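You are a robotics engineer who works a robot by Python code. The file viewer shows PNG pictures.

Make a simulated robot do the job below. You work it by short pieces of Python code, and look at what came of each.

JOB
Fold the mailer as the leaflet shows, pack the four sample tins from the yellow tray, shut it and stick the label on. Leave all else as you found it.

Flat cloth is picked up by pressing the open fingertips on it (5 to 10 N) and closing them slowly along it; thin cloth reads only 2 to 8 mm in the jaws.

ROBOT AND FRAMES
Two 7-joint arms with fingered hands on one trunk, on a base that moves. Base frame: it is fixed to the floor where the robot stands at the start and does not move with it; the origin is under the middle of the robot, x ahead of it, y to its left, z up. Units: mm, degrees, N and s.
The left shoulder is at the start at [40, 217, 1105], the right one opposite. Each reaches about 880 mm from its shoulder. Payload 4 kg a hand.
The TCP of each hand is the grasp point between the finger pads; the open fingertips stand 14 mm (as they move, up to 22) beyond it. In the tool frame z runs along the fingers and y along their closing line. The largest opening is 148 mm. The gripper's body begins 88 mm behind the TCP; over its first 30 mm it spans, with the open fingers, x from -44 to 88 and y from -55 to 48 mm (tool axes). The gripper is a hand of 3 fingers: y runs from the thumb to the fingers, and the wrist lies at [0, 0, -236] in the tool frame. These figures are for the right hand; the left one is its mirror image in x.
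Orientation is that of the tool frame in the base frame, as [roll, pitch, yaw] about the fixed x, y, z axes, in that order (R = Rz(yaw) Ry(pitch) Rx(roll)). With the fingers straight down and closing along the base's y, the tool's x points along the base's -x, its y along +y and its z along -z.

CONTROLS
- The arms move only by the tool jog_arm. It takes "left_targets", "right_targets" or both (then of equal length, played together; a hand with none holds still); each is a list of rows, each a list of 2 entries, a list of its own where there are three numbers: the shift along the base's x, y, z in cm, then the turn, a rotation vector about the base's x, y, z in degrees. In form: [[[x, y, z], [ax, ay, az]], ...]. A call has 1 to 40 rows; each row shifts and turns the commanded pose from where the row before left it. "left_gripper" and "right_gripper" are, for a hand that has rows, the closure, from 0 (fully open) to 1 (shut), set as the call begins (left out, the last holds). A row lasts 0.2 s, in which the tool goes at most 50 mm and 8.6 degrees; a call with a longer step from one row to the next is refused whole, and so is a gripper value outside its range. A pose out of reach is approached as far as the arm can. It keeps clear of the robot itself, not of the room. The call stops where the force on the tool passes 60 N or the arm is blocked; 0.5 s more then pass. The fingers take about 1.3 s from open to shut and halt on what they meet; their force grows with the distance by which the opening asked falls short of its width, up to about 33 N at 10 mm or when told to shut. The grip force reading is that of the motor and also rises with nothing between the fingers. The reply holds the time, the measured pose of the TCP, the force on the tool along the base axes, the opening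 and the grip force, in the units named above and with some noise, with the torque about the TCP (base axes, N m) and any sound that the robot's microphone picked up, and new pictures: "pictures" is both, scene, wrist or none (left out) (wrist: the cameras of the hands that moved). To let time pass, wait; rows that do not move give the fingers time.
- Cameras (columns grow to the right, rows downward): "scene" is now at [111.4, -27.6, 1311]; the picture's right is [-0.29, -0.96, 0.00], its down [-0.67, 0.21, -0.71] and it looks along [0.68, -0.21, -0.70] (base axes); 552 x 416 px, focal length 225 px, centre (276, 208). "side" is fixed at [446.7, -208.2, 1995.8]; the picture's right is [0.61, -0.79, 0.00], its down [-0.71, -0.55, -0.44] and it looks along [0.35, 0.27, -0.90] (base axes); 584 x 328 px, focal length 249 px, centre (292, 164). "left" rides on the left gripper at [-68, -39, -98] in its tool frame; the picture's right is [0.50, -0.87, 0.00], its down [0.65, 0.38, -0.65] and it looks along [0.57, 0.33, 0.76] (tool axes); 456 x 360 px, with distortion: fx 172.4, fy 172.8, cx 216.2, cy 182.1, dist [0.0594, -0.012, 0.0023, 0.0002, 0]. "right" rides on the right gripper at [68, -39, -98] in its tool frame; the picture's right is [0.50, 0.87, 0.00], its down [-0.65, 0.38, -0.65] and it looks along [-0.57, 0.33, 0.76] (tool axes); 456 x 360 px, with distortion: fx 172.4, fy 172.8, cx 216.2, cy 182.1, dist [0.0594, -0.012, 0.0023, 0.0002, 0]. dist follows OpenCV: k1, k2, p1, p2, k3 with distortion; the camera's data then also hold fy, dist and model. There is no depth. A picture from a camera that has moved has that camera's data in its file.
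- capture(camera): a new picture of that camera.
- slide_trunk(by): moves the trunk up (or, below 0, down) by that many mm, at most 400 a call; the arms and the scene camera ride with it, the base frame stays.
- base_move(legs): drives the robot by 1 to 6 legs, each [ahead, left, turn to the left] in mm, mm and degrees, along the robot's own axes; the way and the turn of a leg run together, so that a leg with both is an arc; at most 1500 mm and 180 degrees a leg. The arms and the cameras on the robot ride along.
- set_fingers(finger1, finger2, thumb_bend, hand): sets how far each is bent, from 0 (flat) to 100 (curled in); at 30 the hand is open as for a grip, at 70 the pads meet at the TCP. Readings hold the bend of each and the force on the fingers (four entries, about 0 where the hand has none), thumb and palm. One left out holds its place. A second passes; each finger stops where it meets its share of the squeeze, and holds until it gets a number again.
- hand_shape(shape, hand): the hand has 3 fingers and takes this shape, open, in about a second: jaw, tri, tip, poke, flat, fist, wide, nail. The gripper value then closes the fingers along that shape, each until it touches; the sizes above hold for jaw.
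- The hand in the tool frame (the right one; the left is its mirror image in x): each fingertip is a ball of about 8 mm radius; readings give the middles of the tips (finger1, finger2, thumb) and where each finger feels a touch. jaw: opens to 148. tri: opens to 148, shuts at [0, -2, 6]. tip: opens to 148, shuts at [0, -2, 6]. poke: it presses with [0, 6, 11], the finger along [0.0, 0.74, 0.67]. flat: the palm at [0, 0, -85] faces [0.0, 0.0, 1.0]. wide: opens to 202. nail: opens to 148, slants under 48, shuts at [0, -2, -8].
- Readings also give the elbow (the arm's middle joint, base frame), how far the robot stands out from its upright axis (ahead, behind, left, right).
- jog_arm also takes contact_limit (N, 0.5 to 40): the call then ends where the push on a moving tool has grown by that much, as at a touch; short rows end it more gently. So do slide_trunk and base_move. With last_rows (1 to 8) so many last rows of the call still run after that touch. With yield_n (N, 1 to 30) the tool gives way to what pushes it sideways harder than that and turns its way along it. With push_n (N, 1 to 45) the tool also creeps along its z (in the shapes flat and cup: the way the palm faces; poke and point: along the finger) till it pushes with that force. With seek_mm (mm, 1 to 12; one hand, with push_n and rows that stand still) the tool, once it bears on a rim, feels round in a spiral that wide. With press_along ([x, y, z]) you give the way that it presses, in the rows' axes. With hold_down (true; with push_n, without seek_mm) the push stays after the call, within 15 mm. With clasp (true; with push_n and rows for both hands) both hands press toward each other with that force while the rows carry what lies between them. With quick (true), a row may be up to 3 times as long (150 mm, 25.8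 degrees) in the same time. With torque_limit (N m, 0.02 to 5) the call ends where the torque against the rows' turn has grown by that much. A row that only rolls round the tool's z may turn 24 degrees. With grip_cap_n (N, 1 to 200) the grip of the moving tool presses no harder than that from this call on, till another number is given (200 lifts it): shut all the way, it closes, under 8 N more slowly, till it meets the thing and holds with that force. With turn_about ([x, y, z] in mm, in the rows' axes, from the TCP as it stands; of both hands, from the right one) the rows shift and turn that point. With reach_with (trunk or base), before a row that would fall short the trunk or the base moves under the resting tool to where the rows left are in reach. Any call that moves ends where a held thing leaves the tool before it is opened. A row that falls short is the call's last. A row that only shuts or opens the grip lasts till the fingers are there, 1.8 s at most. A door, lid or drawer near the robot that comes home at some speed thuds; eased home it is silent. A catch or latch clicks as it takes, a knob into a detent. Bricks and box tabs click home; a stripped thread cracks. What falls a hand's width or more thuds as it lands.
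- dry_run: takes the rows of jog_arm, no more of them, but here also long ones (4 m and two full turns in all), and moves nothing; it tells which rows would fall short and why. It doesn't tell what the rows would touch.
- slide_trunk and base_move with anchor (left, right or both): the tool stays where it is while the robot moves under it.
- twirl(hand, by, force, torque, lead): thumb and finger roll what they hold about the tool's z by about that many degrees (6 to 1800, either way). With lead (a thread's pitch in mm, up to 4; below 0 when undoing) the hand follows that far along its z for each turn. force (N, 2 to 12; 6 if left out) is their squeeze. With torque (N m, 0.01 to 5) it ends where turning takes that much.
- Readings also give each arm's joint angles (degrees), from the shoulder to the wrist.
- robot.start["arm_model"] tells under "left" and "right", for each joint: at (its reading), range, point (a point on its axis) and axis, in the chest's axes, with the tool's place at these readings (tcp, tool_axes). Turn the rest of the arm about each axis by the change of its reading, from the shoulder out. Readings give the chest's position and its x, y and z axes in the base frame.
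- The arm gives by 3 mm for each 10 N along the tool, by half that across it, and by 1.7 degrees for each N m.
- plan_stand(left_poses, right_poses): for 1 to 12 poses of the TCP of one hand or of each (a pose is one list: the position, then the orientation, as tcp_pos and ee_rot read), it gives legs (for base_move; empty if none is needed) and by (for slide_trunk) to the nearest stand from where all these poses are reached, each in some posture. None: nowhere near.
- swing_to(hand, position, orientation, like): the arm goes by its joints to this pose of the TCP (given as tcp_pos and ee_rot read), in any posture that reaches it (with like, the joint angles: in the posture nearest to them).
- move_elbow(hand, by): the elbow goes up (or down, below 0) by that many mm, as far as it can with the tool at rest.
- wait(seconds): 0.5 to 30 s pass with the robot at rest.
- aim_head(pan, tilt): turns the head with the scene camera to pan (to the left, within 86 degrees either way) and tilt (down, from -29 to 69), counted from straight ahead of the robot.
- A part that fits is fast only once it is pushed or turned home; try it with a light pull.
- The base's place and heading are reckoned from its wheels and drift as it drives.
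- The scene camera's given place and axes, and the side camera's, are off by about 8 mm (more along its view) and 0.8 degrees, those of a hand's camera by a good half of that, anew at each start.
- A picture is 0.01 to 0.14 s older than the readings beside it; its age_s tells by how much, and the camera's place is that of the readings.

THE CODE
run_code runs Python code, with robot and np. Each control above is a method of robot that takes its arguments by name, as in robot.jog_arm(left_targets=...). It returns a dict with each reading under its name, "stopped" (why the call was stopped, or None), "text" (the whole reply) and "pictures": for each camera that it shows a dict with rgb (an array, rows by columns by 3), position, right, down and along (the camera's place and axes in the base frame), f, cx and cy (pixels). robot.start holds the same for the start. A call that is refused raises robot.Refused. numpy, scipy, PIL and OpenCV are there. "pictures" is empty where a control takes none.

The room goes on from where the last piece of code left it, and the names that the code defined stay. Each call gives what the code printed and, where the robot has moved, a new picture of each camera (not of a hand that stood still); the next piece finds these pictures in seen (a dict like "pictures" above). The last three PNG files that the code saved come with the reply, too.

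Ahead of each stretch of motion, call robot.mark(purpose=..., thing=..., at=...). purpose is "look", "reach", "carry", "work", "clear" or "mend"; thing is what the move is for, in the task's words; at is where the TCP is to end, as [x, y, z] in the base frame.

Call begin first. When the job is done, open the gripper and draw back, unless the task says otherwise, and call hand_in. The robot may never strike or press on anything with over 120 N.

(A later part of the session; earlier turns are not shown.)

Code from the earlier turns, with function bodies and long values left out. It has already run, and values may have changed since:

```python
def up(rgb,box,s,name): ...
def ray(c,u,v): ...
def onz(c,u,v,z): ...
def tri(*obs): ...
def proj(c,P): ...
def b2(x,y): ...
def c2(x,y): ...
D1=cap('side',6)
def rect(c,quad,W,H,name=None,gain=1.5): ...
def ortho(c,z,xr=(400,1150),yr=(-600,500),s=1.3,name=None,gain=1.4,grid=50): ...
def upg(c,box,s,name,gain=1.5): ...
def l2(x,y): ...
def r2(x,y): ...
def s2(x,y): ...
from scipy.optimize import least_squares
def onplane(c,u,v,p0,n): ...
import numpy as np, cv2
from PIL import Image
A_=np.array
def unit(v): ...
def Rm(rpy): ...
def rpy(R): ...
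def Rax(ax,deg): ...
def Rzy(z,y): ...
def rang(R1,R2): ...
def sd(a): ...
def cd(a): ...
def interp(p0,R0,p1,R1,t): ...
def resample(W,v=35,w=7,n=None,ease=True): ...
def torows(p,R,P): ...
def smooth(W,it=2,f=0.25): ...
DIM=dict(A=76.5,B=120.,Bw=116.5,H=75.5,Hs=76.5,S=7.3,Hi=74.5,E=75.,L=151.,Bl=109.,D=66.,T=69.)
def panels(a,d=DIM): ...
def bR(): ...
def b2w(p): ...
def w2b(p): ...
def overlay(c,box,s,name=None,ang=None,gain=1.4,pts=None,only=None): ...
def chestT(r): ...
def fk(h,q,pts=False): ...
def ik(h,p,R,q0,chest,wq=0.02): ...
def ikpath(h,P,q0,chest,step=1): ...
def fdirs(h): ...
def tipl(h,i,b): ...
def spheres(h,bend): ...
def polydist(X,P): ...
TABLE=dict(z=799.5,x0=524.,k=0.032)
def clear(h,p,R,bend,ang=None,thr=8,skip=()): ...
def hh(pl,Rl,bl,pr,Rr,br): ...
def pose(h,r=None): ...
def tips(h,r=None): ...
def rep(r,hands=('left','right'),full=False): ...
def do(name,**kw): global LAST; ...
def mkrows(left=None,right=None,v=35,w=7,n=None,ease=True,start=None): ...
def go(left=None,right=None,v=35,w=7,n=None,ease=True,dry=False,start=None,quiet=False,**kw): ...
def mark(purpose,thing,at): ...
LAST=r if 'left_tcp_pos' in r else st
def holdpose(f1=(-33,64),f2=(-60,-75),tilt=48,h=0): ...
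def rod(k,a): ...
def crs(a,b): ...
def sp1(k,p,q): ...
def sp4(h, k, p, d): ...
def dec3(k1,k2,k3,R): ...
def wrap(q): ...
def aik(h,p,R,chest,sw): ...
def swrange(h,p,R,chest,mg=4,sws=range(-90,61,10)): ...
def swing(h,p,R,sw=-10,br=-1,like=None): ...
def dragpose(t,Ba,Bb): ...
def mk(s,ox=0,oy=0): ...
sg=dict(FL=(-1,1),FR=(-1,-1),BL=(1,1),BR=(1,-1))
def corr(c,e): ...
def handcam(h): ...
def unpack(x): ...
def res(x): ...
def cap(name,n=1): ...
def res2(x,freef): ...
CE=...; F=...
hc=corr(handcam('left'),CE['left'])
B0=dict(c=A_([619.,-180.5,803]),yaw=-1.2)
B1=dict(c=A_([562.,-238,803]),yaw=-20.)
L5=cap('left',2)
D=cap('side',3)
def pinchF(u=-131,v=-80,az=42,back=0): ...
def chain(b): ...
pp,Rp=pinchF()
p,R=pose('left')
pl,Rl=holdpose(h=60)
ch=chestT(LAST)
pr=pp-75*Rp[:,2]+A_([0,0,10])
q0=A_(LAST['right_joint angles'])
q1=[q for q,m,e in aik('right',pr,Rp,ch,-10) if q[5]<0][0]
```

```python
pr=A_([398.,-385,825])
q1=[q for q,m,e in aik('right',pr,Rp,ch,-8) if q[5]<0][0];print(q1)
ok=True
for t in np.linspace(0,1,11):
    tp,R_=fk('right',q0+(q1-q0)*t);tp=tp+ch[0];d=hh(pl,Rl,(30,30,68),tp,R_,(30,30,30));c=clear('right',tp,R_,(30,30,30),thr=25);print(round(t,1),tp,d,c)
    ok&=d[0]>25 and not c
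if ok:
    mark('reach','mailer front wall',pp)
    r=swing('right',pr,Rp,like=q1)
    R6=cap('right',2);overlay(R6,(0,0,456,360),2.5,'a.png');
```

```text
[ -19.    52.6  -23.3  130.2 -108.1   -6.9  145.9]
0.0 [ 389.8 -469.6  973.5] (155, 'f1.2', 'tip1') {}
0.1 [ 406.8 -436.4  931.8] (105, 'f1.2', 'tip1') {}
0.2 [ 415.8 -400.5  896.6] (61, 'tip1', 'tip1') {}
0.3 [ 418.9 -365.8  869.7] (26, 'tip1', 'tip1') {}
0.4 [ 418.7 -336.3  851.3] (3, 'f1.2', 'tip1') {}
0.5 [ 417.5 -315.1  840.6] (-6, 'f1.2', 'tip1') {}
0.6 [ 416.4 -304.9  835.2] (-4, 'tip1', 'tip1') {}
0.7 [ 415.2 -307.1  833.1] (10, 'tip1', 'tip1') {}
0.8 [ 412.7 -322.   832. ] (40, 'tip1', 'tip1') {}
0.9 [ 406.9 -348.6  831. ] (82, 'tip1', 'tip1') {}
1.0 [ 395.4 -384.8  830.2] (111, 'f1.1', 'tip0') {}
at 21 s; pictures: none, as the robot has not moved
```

```python
best=[]
for az in (10,25,40):
  for P in ([420,-400,825],[420,-440,825],[400,-420,800],[430,-370,800]):
    for sw in (-15,0,10):
        Rr=Rzy([cd(az),sd(az),0],[0,0,1]);c=[(q,m) for q,m,e in aik('right',A_(P,float),Rr,ch,sw) if q[5]<0]
        if not c: continue
        q1,m=c[0];dm=999;cc={}
        for t in np.linspace(0,1,13):
            tp,R_=fk('right',q0+(q1-q0)*t);tp=tp+ch[0];dm=min(dm,hh(pl,Rl,(30,30,68),tp,R_,(30,30,30))[0]);cc.update(clear('right',tp,R_,(30,30,30),thr=25))
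        if m>3: print(az,P,sw,q1.round(),round(m),dm,min(cc.values()) if cc else None)
```

```text
10 [420, -400, 825] -15 [  3.  50. -63. 137. -46. -72. 109.] 7 -3 16.5
10 [420, -400, 825] 0 [ 22.  54. -87. 137. -40. -90. 122.] 7 -11 15.4
10 [420, -400, 825] 10 [  35.   53. -103.  137.  -35. -102.  131.] 7 -16 12.1
10 [420, -440, 825] -15 [-16.  49. -36. 136. -51. -52. 103.] 8 8 22.9
10 [420, -440, 825] 0 [ -1.  57. -57. 136. -49. -68. 116.] 8 0 15.6
10 [420, -440, 825] 10 [ 13.  60. -75. 136. -46. -79. 124.] 8 -2 13.7
10 [400, -420, 800] -15 [-13.  48. -47. 133. -58. -58. 110.] 11 -5 23.5
10 [400, -420, 800] 0 [  3.  55. -68. 133. -53. -76. 120.] 11 -4 None
10 [400, -420, 800] 10 [ 16.  57. -86. 133. -48. -88. 128.] 11 -10 None
10 [430, -370, 800] -15 [ 18.  47. -82. 131. -42. -86. 118.] 13 -28 -2.8
10 [430, -370, 800] 0 [  35.   46. -103.  131.  -33. -103.  132.] 13 -30 4.7
10 [430, -370, 800] 10 [  45.   44. -117.  131.  -25. -116.  143.] 13 -24 14.4
25 [420, -400, 825] -15 [-16.  49. -30. 134. -54. -28.  97.] 10 12 None
25 [420, -400, 825] 0 [ -4.  58. -50. 134. -58. -44. 114.] 10 7 None
25 [420, -400, 825] 10 [ 10.  62. -67. 134. -57. -55. 122.] 10 0 None
25 [420, -440, 825] -15 [-26.  46. -14. 131. -58. -13.  97.] 13 14 None
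25 [420, -440, 825] 0 [-19.  57. -28. 131. -68. -30. 118.] 13 1 None
25 [420, -440, 825] 10 [-10.  63. -42. 131. -67. -41. 126.] 13 -1 None
25 [400, -420, 800] -15 [-27.  43. -19. 130. -76. -16. 110.] 14 0 None
25 [400, -420, 800] 0 [-19.  54. -34. 130. -75. -33. 121.] 14 -6 None
25 [400, -420, 800] 10 [-10.  60. -48. 130. -71. -44. 126.] 14 -7 None
25 [430, -370, 800] -15 [ -4.  49. -48. 129. -59. -40. 107.] 15 -7 23.2
25 [430, -370, 800] 0 [ 13.  55. -71. 129. -56. -56. 119.] 15 -8 None
25 [430, -370, 800] 10 [ 26.  57. -89. 129. -53. -67. 127.] 15 -11 None
40 [420, -400, 825] -15 [ -19.   49.  -17.  127.  161.   -4. -123.] 3 65 22.4
40 [420, -400, 825] 0 [-10.  59. -33. 127. -97. -16. 144.] 17 7 None
40 [420, -400, 825] 10 [  1.  65. -49. 127. -88. -27. 143.] 17 5 None
40 [420, -440, 825] -15 [-24.  47.  -5. 124. 145. -15. -99.] 19 91 17.5
40 [420, -440, 825] 10 [ -13.   66.  -31.  124. -113.  -23.  168.] 4 64 None
40 [400, -420, 800] -15 [ -26.   44.   -9.  123.  151.  -15. -110.] 13 82 0.2
40 [400, -420, 800] 10 [ -15.   62.  -34.  123. -113.  -24.  163.] 9 50 None
40 [430, -370, 800] -15 [ -10.   49.  -31.  124. -103.   -8.  141.] 20 2 None
40 [430, -370, 800] 0 [  2.  58. -51. 124. -86. -24. 136.] 20 -9 None
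40 [430, -370, 800] 10 [ 15.  62. -69. 124. -80. -35. 139.] 20 -11 None
at 21 s; pictures: none, as the robot has not moved
```

```python
p,R=pose('right')
pr=pp-70*Rp[:,2]
W=smooth([(p,R),(A_([410.,-400,830]),Rp),(pr,Rp)])[1:]
PP=go(right=W,dry=True)['right']
for P in PP: print(P[0],swrange('right',*P,ch),hh(pl,Rl,(30,30,68),*P,(50,50,50))[0])
```

```text
dry 17 rows: every row is in reach
right fingertips at the last pose, as now bent (base frame): [[386.0, -250.0, 847.0], [479.0, -357.0, 847.0], [432.0, -303.0, 724.0]]
[ 394.3 -467.3  963. ] + ......6######333  - ......5######333 [123, 56, -112, 128, -101, 97, 129] [123, 56, -112, 128, 138, -97, 8] 166
[ 395.4 -462.4  953.4] + ......######3333  - ......######3333 [110, 62, -96, 130, -107, 100, 131] [110, 62, -96, 130, 134, -100, 13] 160
[ 396.5 -457.6  943.9] + .....#######3333  - .....5######3333 [90, 65, -74, 133, -113, 104, 133] [109, 66, -98, 133, 128, -91, 10] 154
[ 397.7 -452.8  934.3] + ....6#######3333  - ....5#######3333 [84, 69, -71, 135, -112, 94, 137] [84, 69, -71, 135, 124, -94, 14] 149
[ 398.8 -447.9  924.7] + ....#######33333  - ....#######33333 [56, 68, -41, 137, -119, 98, 137] [56, 68, -41, 137, 121, -98, 16] 144
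[ 399.9 -443.1  915.2] + ...########33333  - ...########33333 [43, 69, -31, 139, -118, 89, 140] [43, 69, -31, 139, 114, -89, 13] 140
[ 401.1 -438.2  905.6] + ..54444444433333  - ..64444444433333  136
[ 402.2 -433.4  896. ] + ..44444444433333  - ..44444444433333  132
[ 403.5 -427.9  886.3] + .544444444733333  - .444444444433333  125
[ 404.9 -421.4  876.2] + 5444444444743333  - 4444444444443333  117
[ 406.4 -415.   866.2] + 4444444447453333  - 4444444444443333  111
[ 407.8 -408.5  856.2] + #########75##333  - #############333 [-15, 37, 9, 138, -122, 59, 131] [-16, 45, 4, 138, 84, -48, -17] 104
[ 410.1 -398.2  845.1] + #########5####33  - ##############33 [-19, 42, 0, 136, -117, 37, 136] [-18, 50, -6, 136, 73, -26, -20] 96
[ 412.5 -386.9  833.7] + ########5#####33  - ##############33 [-20, 40, -5, 132, -110, 25, 131] [-19, 47, -12, 132, 71, -14, -28] 88
[ 418.8 -356.6  817.9] + ##############33  - ##############33 [-13, 47, -27, 128, 130, 4, -100] [-13, 47, -27, 128, -48, -4, 82] 72
[ 425.5 -323.8  808.8] + ######5#######33  - ##############33 [-3, 47, -42, 127, 114, 15, -90] [-3, 47, -42, 127, -59, -15, 97] 56
[ 428.8 -307.4  804.2] + #####7########33  - ##############33 [2, 47, -49, 126, 111, 20, -90] [2, 47, -49, 126, -59, -20, 100] 46
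at 21 s; pictures: scene, side
```

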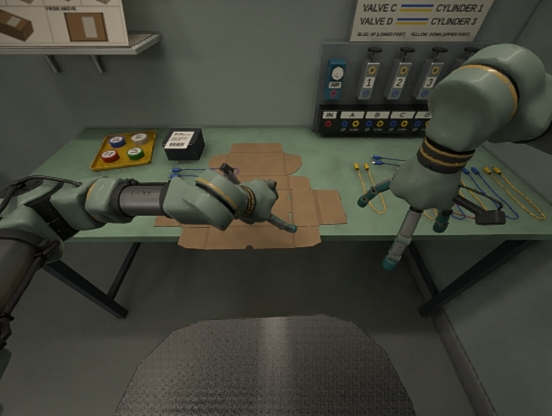

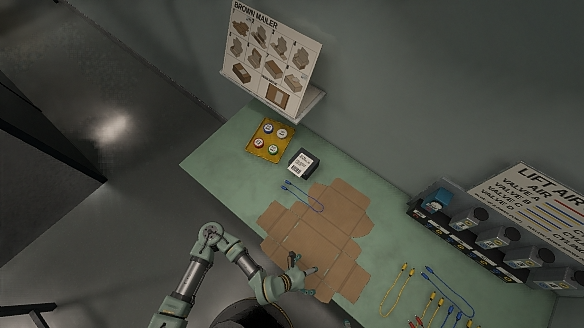

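```python
p,R=pose('right')
Rh=interp(p,R,p,Rp,0.5)[1]
W=smooth([(p,R),(A_([412.,-440,862]),Rh),(A_([414.,-375,812]),Rp),(pr,Rp)])[1:]
PP=go(right=W,dry=True)['right']
print([min(clear('right',*P,(45,45,45),thr=60).values(),default=60) for P in PP])
mark('reach','mailer front wall',pp)
r=go(right=W,right_gripper=0.65)
print(r['chest position'])
R6=cap('right',2);overlay(R6,(0,0,456,360),2.5,'a.png');
```

```text
dry 17 rows: every row is in reach
right fingertips at the last pose, as now bent (base frame): [[386.0, -249.0, 848.0], [479.0, -356.0, 848.0], [432.0, -303.0, 725.0]]
[60, 60, 60, 60, 60, 60, 60, 60, 60, 60, 60, 60, 60, 51.1, 35.8, 22.1, 19.3]
t 25.1 stopped: None
  right p [428.7, -307.2, 804.8] rot [90.3, -0.2, 130.8] F [-0.2, 0.0, 0.4] T [0.0, 0.01, -0.01] w 49.8 gf 0.1 bend [56.0, 56.0, 56.0] ff [0.1, 0.0, 0.1, 0.0, 0.0, 0.0]
    q [-13.0, 30.3, -22.1, 126.3, -131.0, 14.1, 146.6] elbow [11.0, -611.3, 784.0] tips(box) [[-202.5, -105.4, 17.9], [-163.1, -148.1, 17.8], [-183.7, -126.7, -32.6]]
  >> right joints allow a turn about the tool's z of: [70.0, -350.0]
[20.5, -218.8, 1102.3]
at 25 s; pictures: scene, right, side, a.png
```

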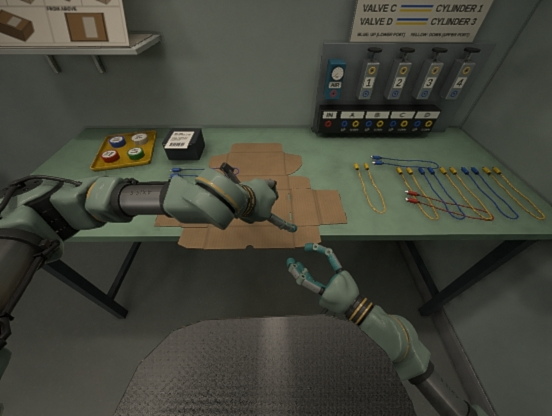

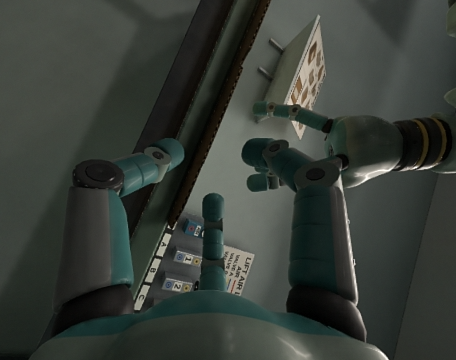

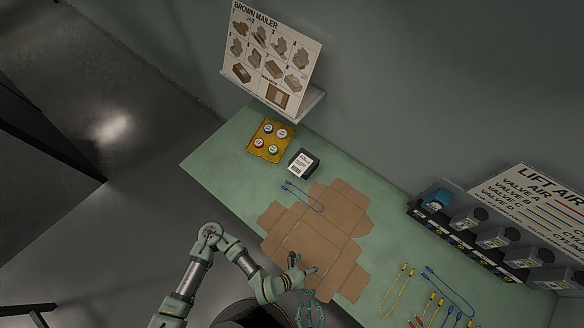

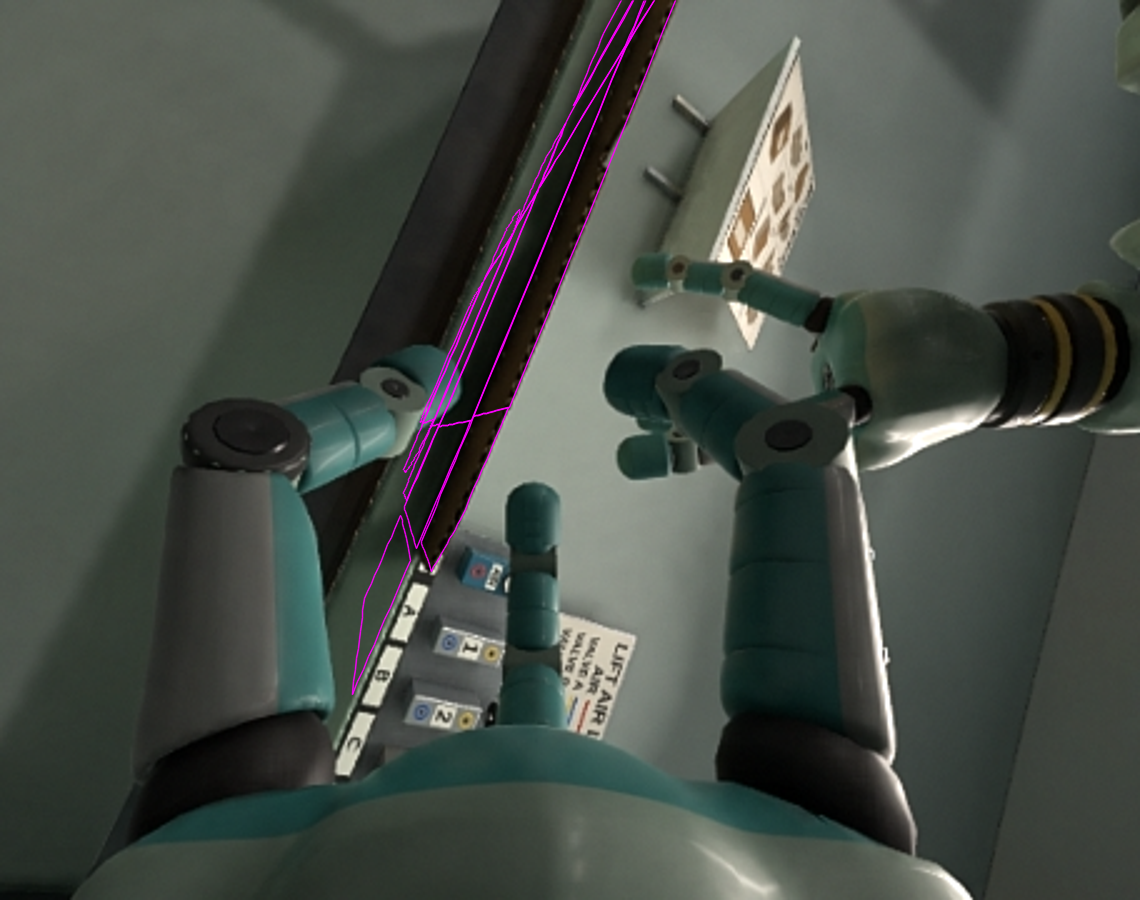

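```python
BOX=dict(B0);pp,Rp=pinchF(u=-130)
pb=w2b(pp);Rb=bR().T@Rp
W=[(pp,Rp)]+[dragpose(t,B0,B1) for t in np.linspace(0.1,1,10)]
PP=go(right=W,dry=True,v=25,w=4)['right']
ch=chestT(LAST)
for P in PP: print(P[0],swrange('right',*P,ch),hh(*pose('left'),(30,30,68),*P,(70,70,70))[0])
```

```text
dry 9 rows: right hand would fall short: row 6, 7, 8, 9 (row 6: the arm would meet the robot's body; short by 16.0 mm and 4.0 degrees; no clear posture reaches the last pose from here; it does with the base 0.0 mm ahead and 100.0 to the left; it does with the tool turned by [-6.0, 14.0, 0.0] degrees about the base axes; with reach_with the robot looks for a place from which the rows are in reach)
right fingertips at the last pose, as now bent (base frame): [[400.0, -241.0, 822.0], [422.0, -295.0, 822.0], [412.0, -268.0, 772.0]]
[ 437.7 -299.6  804.7] + #####5########33  - ##############33 [6, 47, -52, 126, 114, 22, -92] [6, 47, -52, 126, -55, -22, 99] 55
[ 455.7 -284.5  804.5] + #####5########33  - ##############33 [13, 46, -59, 123, 114, 26, -93] [13, 46, -59, 123, -53, -26, 101] 46
[ 473.7 -269.3  804.3] + ####7#########33  - ##############33 [20, 44, -65, 121, 114, 29, -92] [20, 44, -65, 121, -51, -29, 103] 38
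[ 474.6 -262.9  804.2] + ####5########333  - #############333 [22, 43, -69, 121, 113, 35, -95] [13, 40, -56, 121, -43, -26, 88] 37
[ 458.5 -265.1  804.2] + ###5#########333  - #############333 [22, 43, -73, 124, 109, 45, -99] [12, 40, -60, 124, -45, -36, 92] 43
[ 442.9 -267.1  804.2] + ##5##########333  - #############333 [23, 43, -79, 127, 104, 56, -103] [13, 40, -66, 127, -46, -46, 96] 52
[ 428.  -268.8  804.2] + #5###########33.  - #############73. [25, 41, -86, 129, 99, 68, -108] [15, 40, -73, 129, -46, -58, 101] 61
[ 413.8 -270.3  804.2] + 7###########36..  - ############76.. [18, 39, -82, 130, 96, 71, -114] [18, 39, -82, 130, -45, -71, 106] 70
[ 406.9 -271.   804.2] + ############3...  - ############3... [21, 38, -86, 131, 92, 78, -116] [21, 38, -86, 131, -43, -78, 109] 75
at 25 s; pictures: scene, side
```

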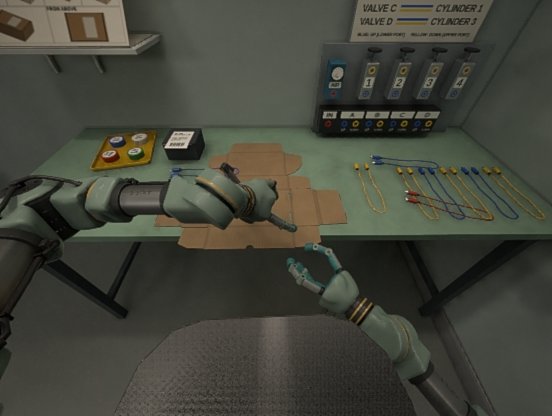

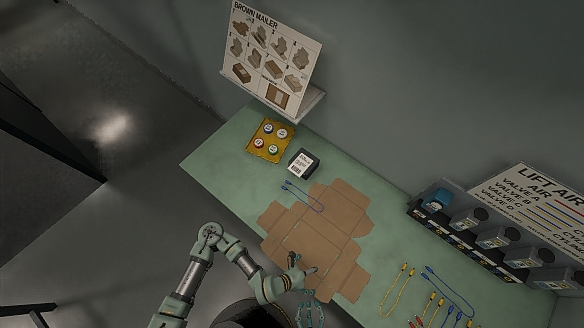

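```python
for az,v in ((58,-100),(65,-103)):
    BOX=dict(B0);pp,Rp=pinchF(u=-131,v=v,az=az)
    print(clear('right',pp,Rp,(58,58,58),thr=14));print(clear('right',pp,Rp,(70,70,70),thr=10))
    pb=w2b(pp);Rb=bR().T@Rp
    W=[(pp-40*unit(Rp[:,2]+[1,0,0]),Rp),(pp,Rp)]+[dragpose(t,B0,B1) for t in np.linspace(0.1,1,10)]
    PP=go(right=W,dry=True,v=25,w=4)['right']
    for P in PP[::2]: print(P[0],swrange('right',*P,ch),hh(*pose('left'),(30,30,68),*P,(70,70,70))[0])
```

```text
{'F:f0.2': 8.2, 'F:tip0': 7.4, 'F:f1.2': 7.8, 'F:tip1': 7.4, 'FR:f1.0': 11.9, 'FR:f1.1': 11.5, 'FR:f1.2': 7.9, 'FR:tip1': 9.2, 'table:f1.2': 10.5, 'table:tip1': 10.1, 'table:tip2': 12.4}
{'F:f0.2': -1.9, 'F:tip0': -3.0, 'F:f1.2': -1.9, 'F:tip1': -3.0, 'F:f2.2': 2.0, 'F:tip2': -0.6, 'FR:f0.2': 6.7, 'FR:f1.1': 4.9, 'FR:f1.2': -0.4, 'FR:tip1': 4.5, 'FR:f2.2': 6.9, 'FR:tip2': 9.5}
dry 12 rows: every row is in reach
right fingertips at the last pose, as now bent (base frame): [[386.0, -264.0, 822.0], [421.0, -309.0, 822.0], [404.0, -287.0, 772.0]]
[ 430.9 -306.6  804.7] + ##############33  - ##############33 [2, 47, -47, 126, 114, 16, -90] [2, 47, -47, 126, -58, -16, 98] 60
[ 439.7 -304.   804.4] + ##############33  - ##############33 [4, 47, -43, 121, 58, 3, -24] [4, 47, -43, 121, -120, -3, 158] 55
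[ 452.1 -299.2  804.2] + ##############33  - ##############33 [9, 47, -44, 115, -33, 11, 67] [9, 47, -44, 115, 152, -11, -107] 49
[ 473.4 -284.   804.2] + ##############33  - #######5######33 [16, 46, -51, 114, -3, 6, 41] [9, 41, -39, 114, 118, -12, -75] 43
[ 439.1 -287.9  804.2] + ######5#######33  - ##############33 [8, 47, -51, 123, 111, 12, -82] [8, 47, -51, 123, -64, -12, 104] 53
[ 407.5 -290.4  804.2] + ##############33  - ##############33 [4, 47, -56, 129, 108, 28, -95] [4, 47, -56, 129, -57, -28, 99] 73
{'F:f0.2': 8.6, 'F:tip0': 7.4, 'F:f1.2': 7.8, 'F:tip1': 7.4, 'FR:f1.0': 10.7, 'FR:f1.1': 11.5, 'FR:f1.2': 7.9, 'FR:tip1': 9.3, 'table:f1.2': 10.5, 'table:tip1': 10.1, 'table:tip2': 13.0}
{'F:f0.2': -1.9, 'F:tip0': -3.0, 'F:f1.2': -1.9, 'F:tip1': -3.0, 'F:f2.2': 2.0, 'F:tip2': -0.6, 'FR:f0.2': 3.0, 'FR:tip0': 9.0, 'FR:f1.0': 9.9, 'FR:f1.1': 4.9, 'FR:f1.2': -1.0, 'FR:tip1': 2.6, 'FR:f2.2': 4.9, 'FR:tip2': 6.9, 'table:f1.2': 9.8, 'table:tip1': 9.8}
dry 14 rows: every row is in reach
right fingertips at the last pose, as now bent (base frame): [[382.0, -269.0, 822.0], [423.0, -310.0, 822.0], [403.0, -289.0, 772.0]]
[ 430.4 -307.2  804.8] + ##############33  - ##############33 [2, 47, -47, 126, 114, 16, -90] [2, 47, -47, 126, -58, -16, 98] 61
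[ 437.  -307.2  804.6] + ##############33  - #######7######33 [3, 47, -42, 121, 43, 2, -8] [-3, 41, -31, 121, 101, -10, -63] 57
[ 443.6 -307.2  804.4] + ##############33  - ########57####33 [6, 48, -40, 116, -40, 14, 72] [0, 41, -29, 116, 124, -22, -76] 54
[ 455.1 -303.6  804.2] + ##############33  - ########5#777773 [12, 47, -42, 110, -43, 24, 72] [0, 28, -13, 110, 119, -51, -60] 49
[ 473.  -287.5  804.2] + ##############33  - ########5#777773 [17, 46, -48, 109, -35, 18, 69] [3, 28, -18, 109, 115, -45, -60] 43
[ 438.7 -291.3  804.2] + ##############33  - #######5######33 [7, 47, -46, 119, -12, 4, 47] [1, 41, -34, 119, 112, -13, -71] 53
[ 407.  -293.8  804.2] + ######5#######33  - ##############33 [0, 47, -46, 127, 110, 11, -85] [0, 47, -46, 127, -64, -11, 100] 73
at 25 s; pictures: scene, side
```

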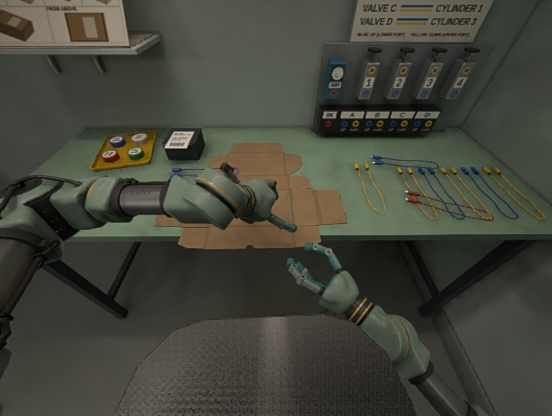

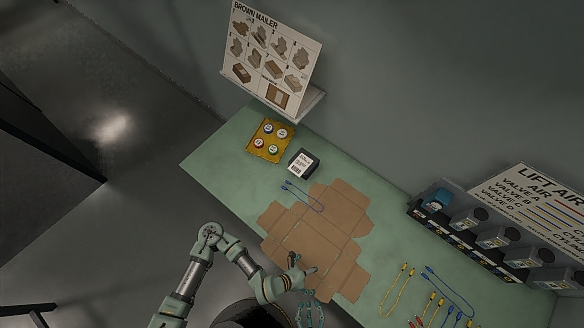

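```python
BOX=dict(B0);pp,Rp=pinchF(u=-131,v=-98,az=58);pp=pp+[0,0,1]
p,R=pose('right')
W=smooth([(p,R),(pp-30*unit(Rp[:,2]+[1,0,0]),Rp),(pp,Rp)])[1:]
mark('reach','mailer front wall',pp)
r=go(right=W,v=20,w=5,contact_limit=None) if False else go(right=W,v=20,w=5)
Z=[[0,0,0],[0,0,0]]
r=do('jog_arm',right_targets=[Z],right_gripper=1.0);rep(r,['right'])
R6=cap('right',2);overlay(R6,(0,0,456,360),2.5,'a.png',gain=2)
S=cap('scene',2);overlay(S,(130,90,430,330),4,'b.png');
```

```text
t 27.0 stopped: None
  right p [482.7, -281.6, 804.9] rot [89.5, 0.0, 146.9] F [-1.5, -0.8, 1.2] T [0.0, 0.04, -0.01] w 49.8 gf 0.1 bend [56.0, 56.0, 56.0] ff [0.0, 0.1, 0.0, 0.0, 0.1, 0.0]
    q [34.2, 50.5, -75.5, 110.7, -112.1, -18.8, 168.7] elbow [203.6, -700.7, 900.3] tips(box) [[-155.7, -84.0, 17.9], [-105.9, -114.0, 18.1], [-131.2, -98.7, -32.4]]
  >> right joints allow a turn about the tool's z of: [10.0, -360.0]
t 30.0 stopped: None
  right p [480.8, -279.8, 807.3] rot [89.5, 0.0, 146.9] F [0.1, 0.5, -0.1] T [0.01, 0.05, 0.02] w 4.2 gf 33.0 bend [71.0, 71.0, 68.0] ff [0.1, 0.1, 0.1, 0.0, 30.3, 0.0]
    q [33.9, 50.5, -75.0, 111.2, -111.7, -18.2, 167.9] elbow [203.6, -698.7, 896.2] tips(box) [[-138.2, -95.4, 7.8], [-129.5, -101.1, 8.0], [-133.5, -97.4, -4.7]]
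  >> left_mean force: [0.08, 0.08, -0.06]
  >> right_mean force: [0.2, -0.03, 0.02]
  >> right_touch: [-, -, [0.3, -4.2, 4.7]]
  >> right joints allow a turn about the tool's z of: [10.0, -360.0]
at 30 s; pictures: scene, right, side, a.png, b.png
```

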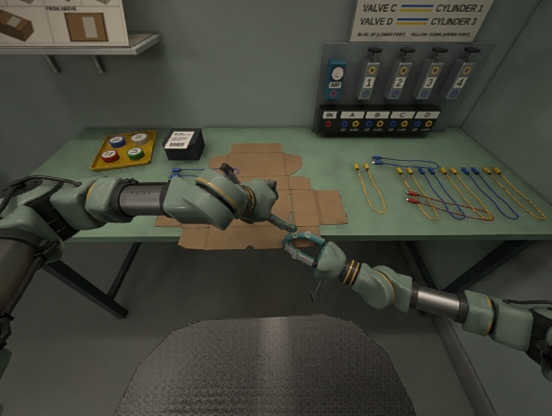

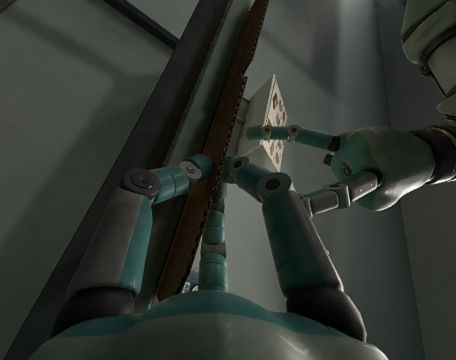

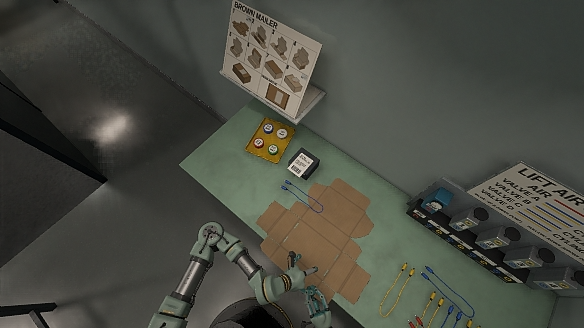

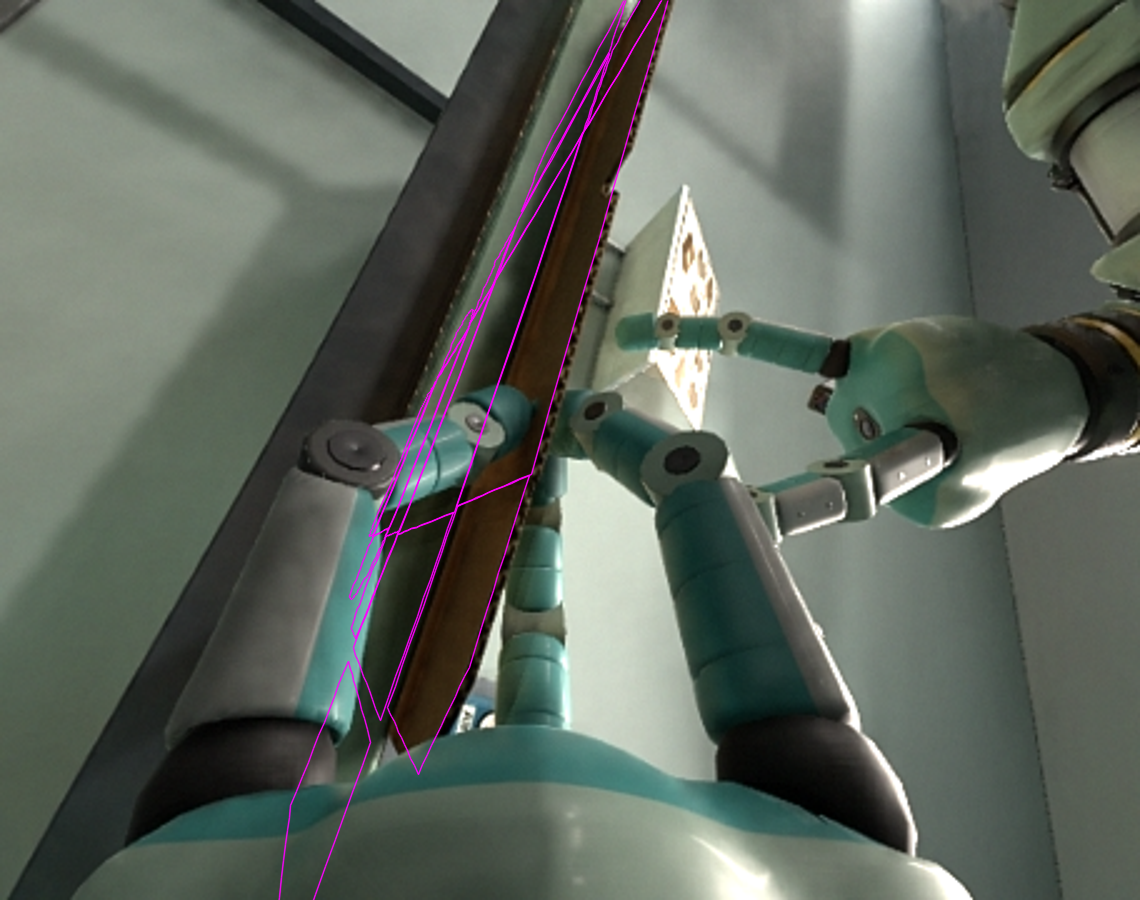

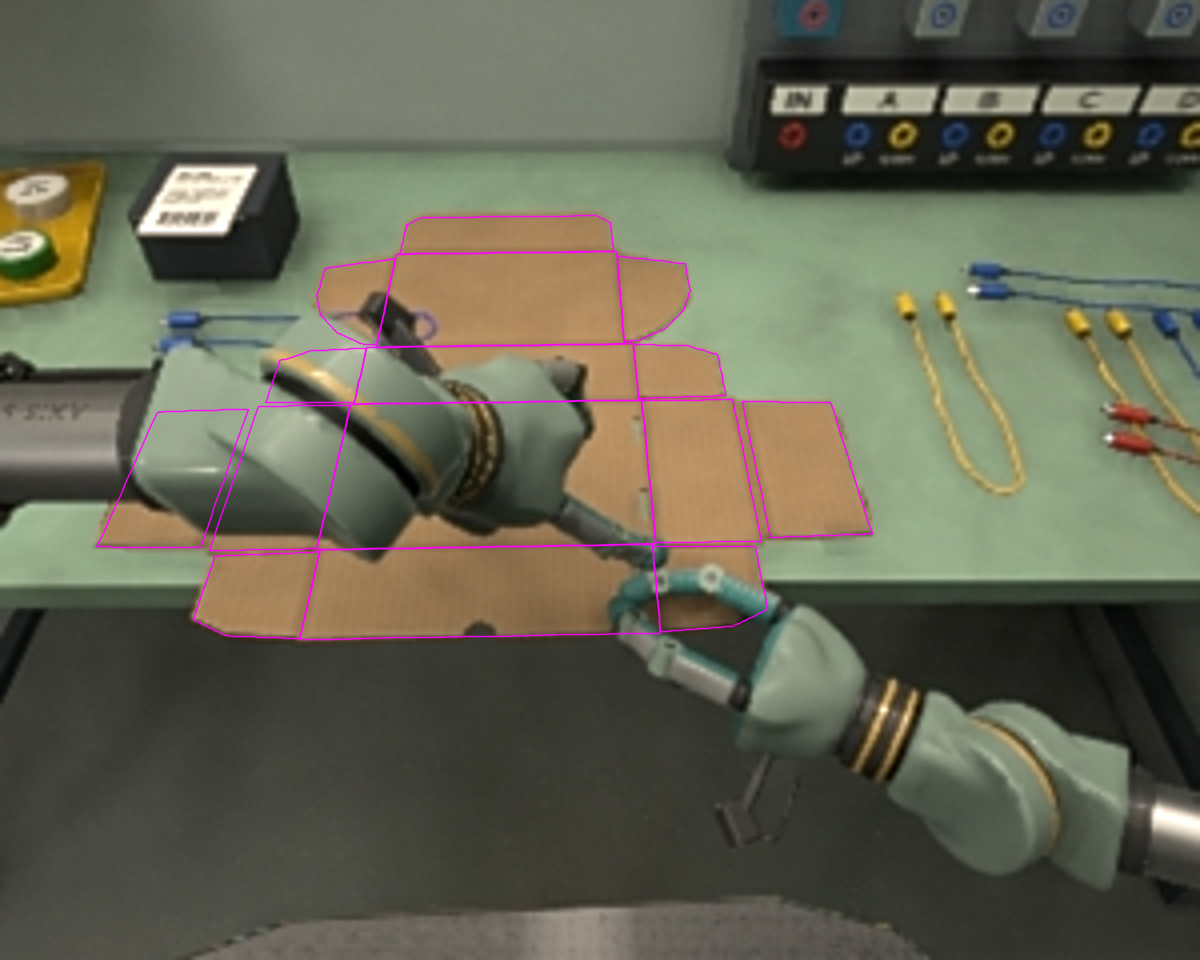

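```python
BOX=dict(B0);p,R=pose('right');pb=w2b(p);Rb=bR().T@R
W=[dragpose(t,B0,B1) for t in np.linspace(0.1,0.45,4)]
go(right=W,dry=True,v=10,w=2)
mark('work','mailer',dragpose(1,B0,B1)[0])
r=go(right=W,v=10,w=2)
BOX=dict(c=B0['c']+(B1['c']-B0['c'])*.45,yaw=B0['yaw']+(B1['yaw']-B0['yaw'])*.45)
D=cap('side',3);S=cap('scene',2)
overlay(D,(240,160,420,325),6,'a.png');overlay(S,(130,90,430,330),4,'b.png');
```

```text
dry 6 rows: every row is in reach
right fingertips at the last pose, as now bent (base frame): [[442.0, -278.0, 811.0], [449.0, -285.0, 811.0], [446.0, -281.0, 798.0]]
t 31.5 stopped: None
  right p [442.8, -284.9, 807.8] rot [89.5, -0.1, 138.6] F [-0.3, 0.3, 0.1] T [-0.02, 0.0, 0.1] w 4.2 gf 32.7 bend [71.0, 71.0, 68.0] ff [0.1, 0.0, 0.1, 0.0, 30.2, 0.0]
    q [15.3, 49.0, -60.0, 121.5, -73.5, -16.9, 118.9] elbow [139.5, -691.4, 855.9] tips(box) [[-175.4, -101.8, 8.7], [-167.3, -108.0, 8.5], [-170.7, -103.8, -4.2]]
  >> right_touch: [-, -, [0.1, -4.1, 5.6]]
  >> right joints allow a turn about the tool's z of: [220.0, -330.0]
at 32 s; pictures: scene, right, side, a.png, b.png
```

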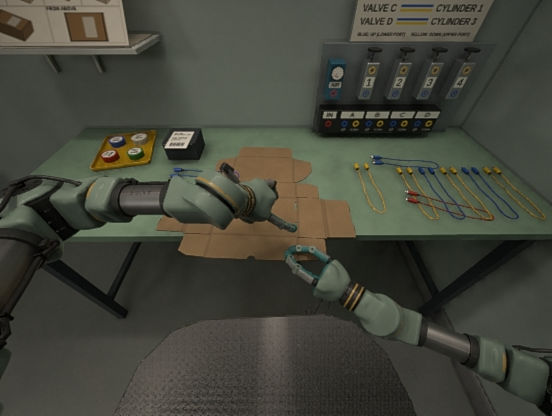

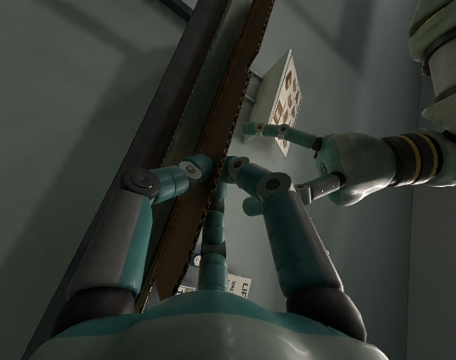

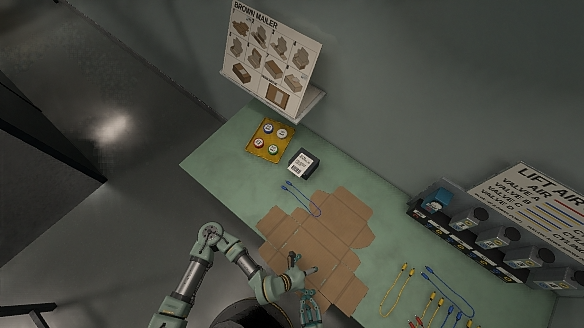

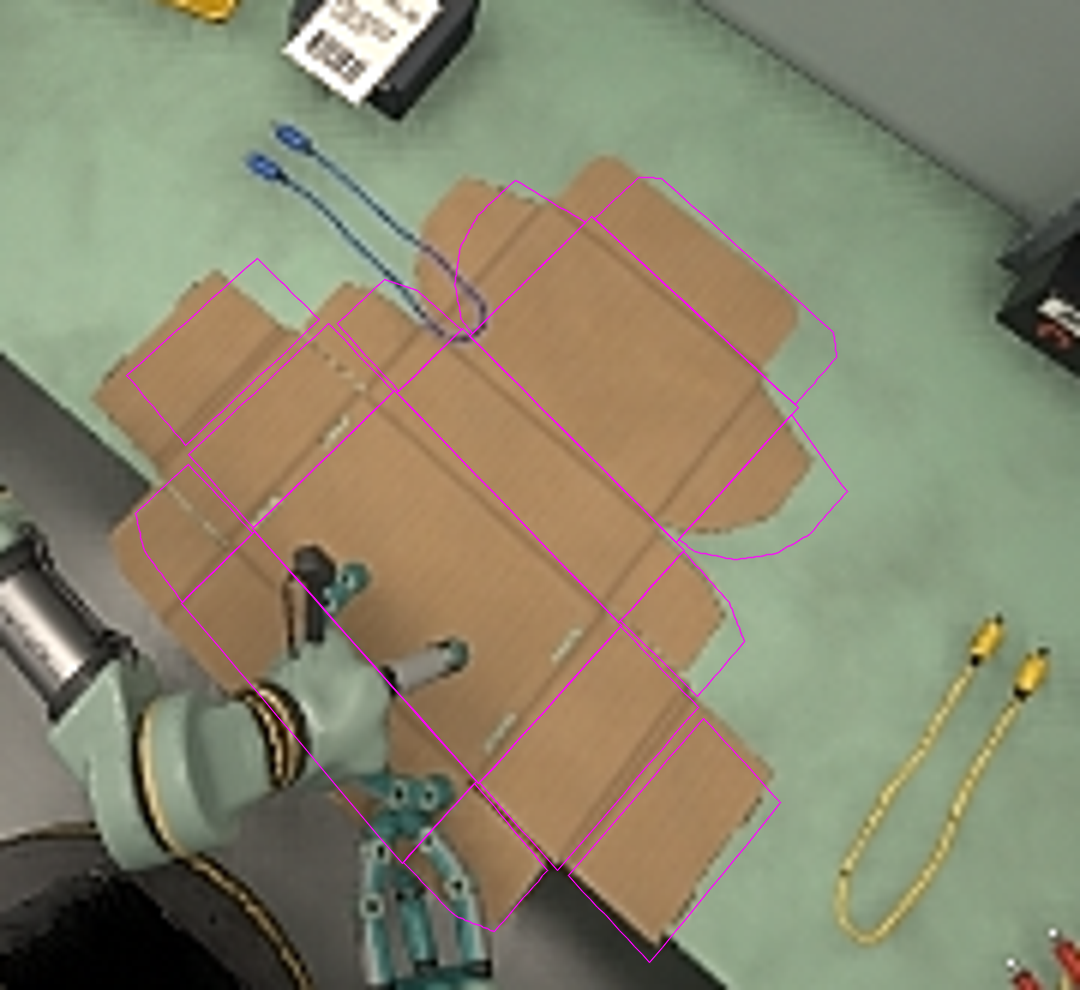

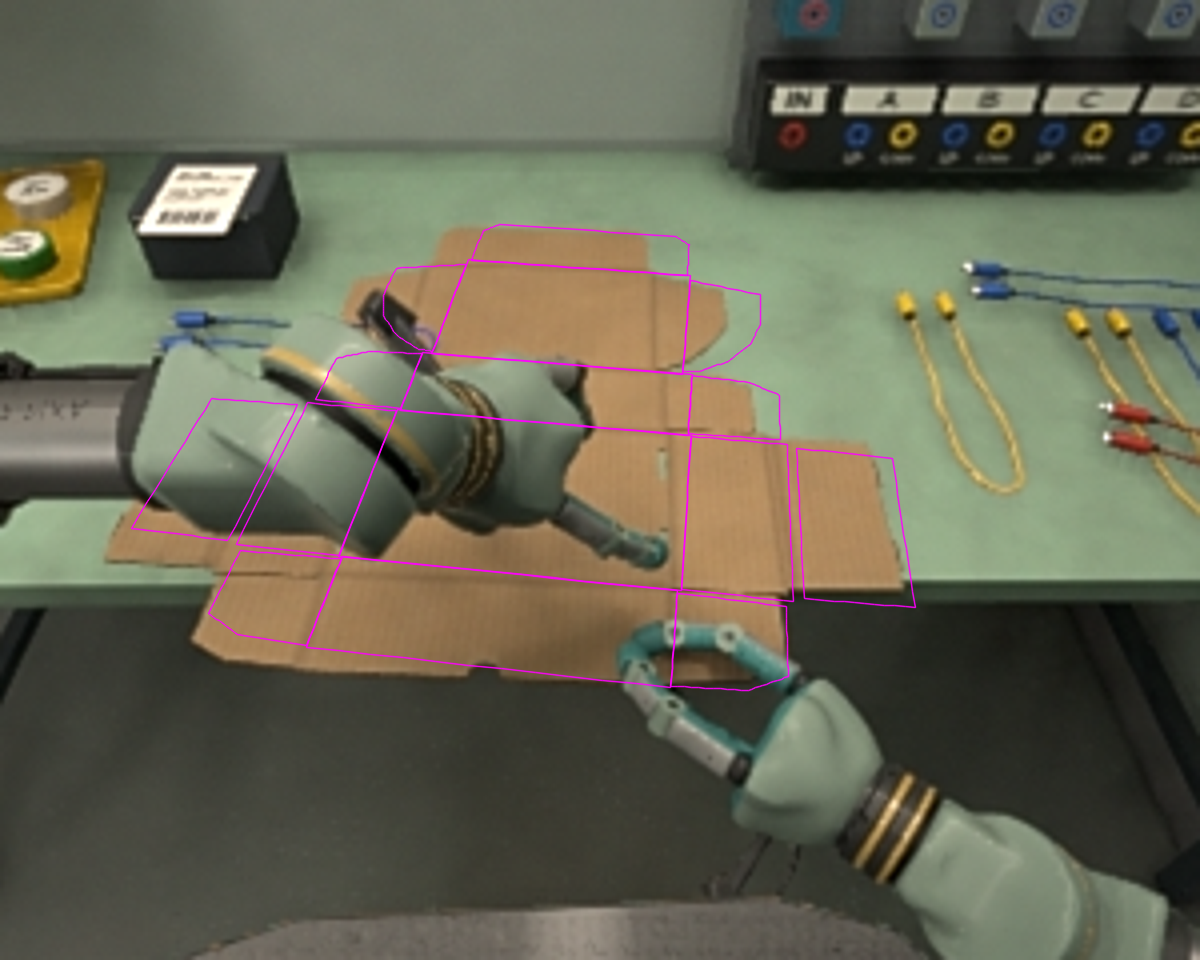

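```python
def featpt(k,ang=None):
    n,s=k.split('_');return np.r_[A_(F[n])*sg[s],0]
def fitbox(obs,verbose=True):
    global BOX
    def f(x):
        out=[]
        for c,m,O in obs:
            P=A_([Rax([0,0,1],x[2])@(featpt(k) if isinstance(k,str) else A_(k,float))+[x[0],x[1],803] for k in O])
            out+=list((proj(c,P)-A_([m(*v) for v in O.values()])).ravel())
        return A_(out)
    s=least_squares(f,[*BOX['c'][:2],BOX['yaw']],loss='soft_l1');BOX=dict(c=A_([*s.x[:2],803]),yaw=float(s.x[2]))
    if verbose: print(BOX,'rms',round(float(np.sqrt(np.mean(s.fun**2))),2))
fitbox([(D,mk(6,240,160),dict(I_FL=(92,397),I_BL=(217,271),I_BR=(774,771),I_FR=(658,942),Df_BL=(467,177),Df_BR=(815,462),Lf_BL=(555,200),Lf_BR=(765,372),C_BL=(366,391),C_BR=(603,607),E_FL=(110,540))),
 (S,mk(4,130,90),dict(I_FL=(105,560),I_FR=(902,589),I_BR=(867,445),E_FL=(191,640),Lf_BR=(652,272),C_BR=(672,432)))])
D1c=corr(D1,CE['side'])
a=ortho(D1c,804,xr=(400,1000),yr=(-650,200),s=1.6,grid=50);b_=ortho(D,804,xr=(400,1000),yr=(-650,200),s=1.6,grid=50)
Image.fromarray(((a.astype(int)+b_*2.)//3).astype(np.uint8)).save('a.png')
Image.fromarray(b_).save('b.png')
overlay(D,(240,160,420,325),6,'c.png');
```

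```text
{'c': array([ 586.3, -194.7,  803. ]), 'yaw': -5.168403959595589} rms 0.47
at 32 s; pictures: a.png, b.png, c.png
```

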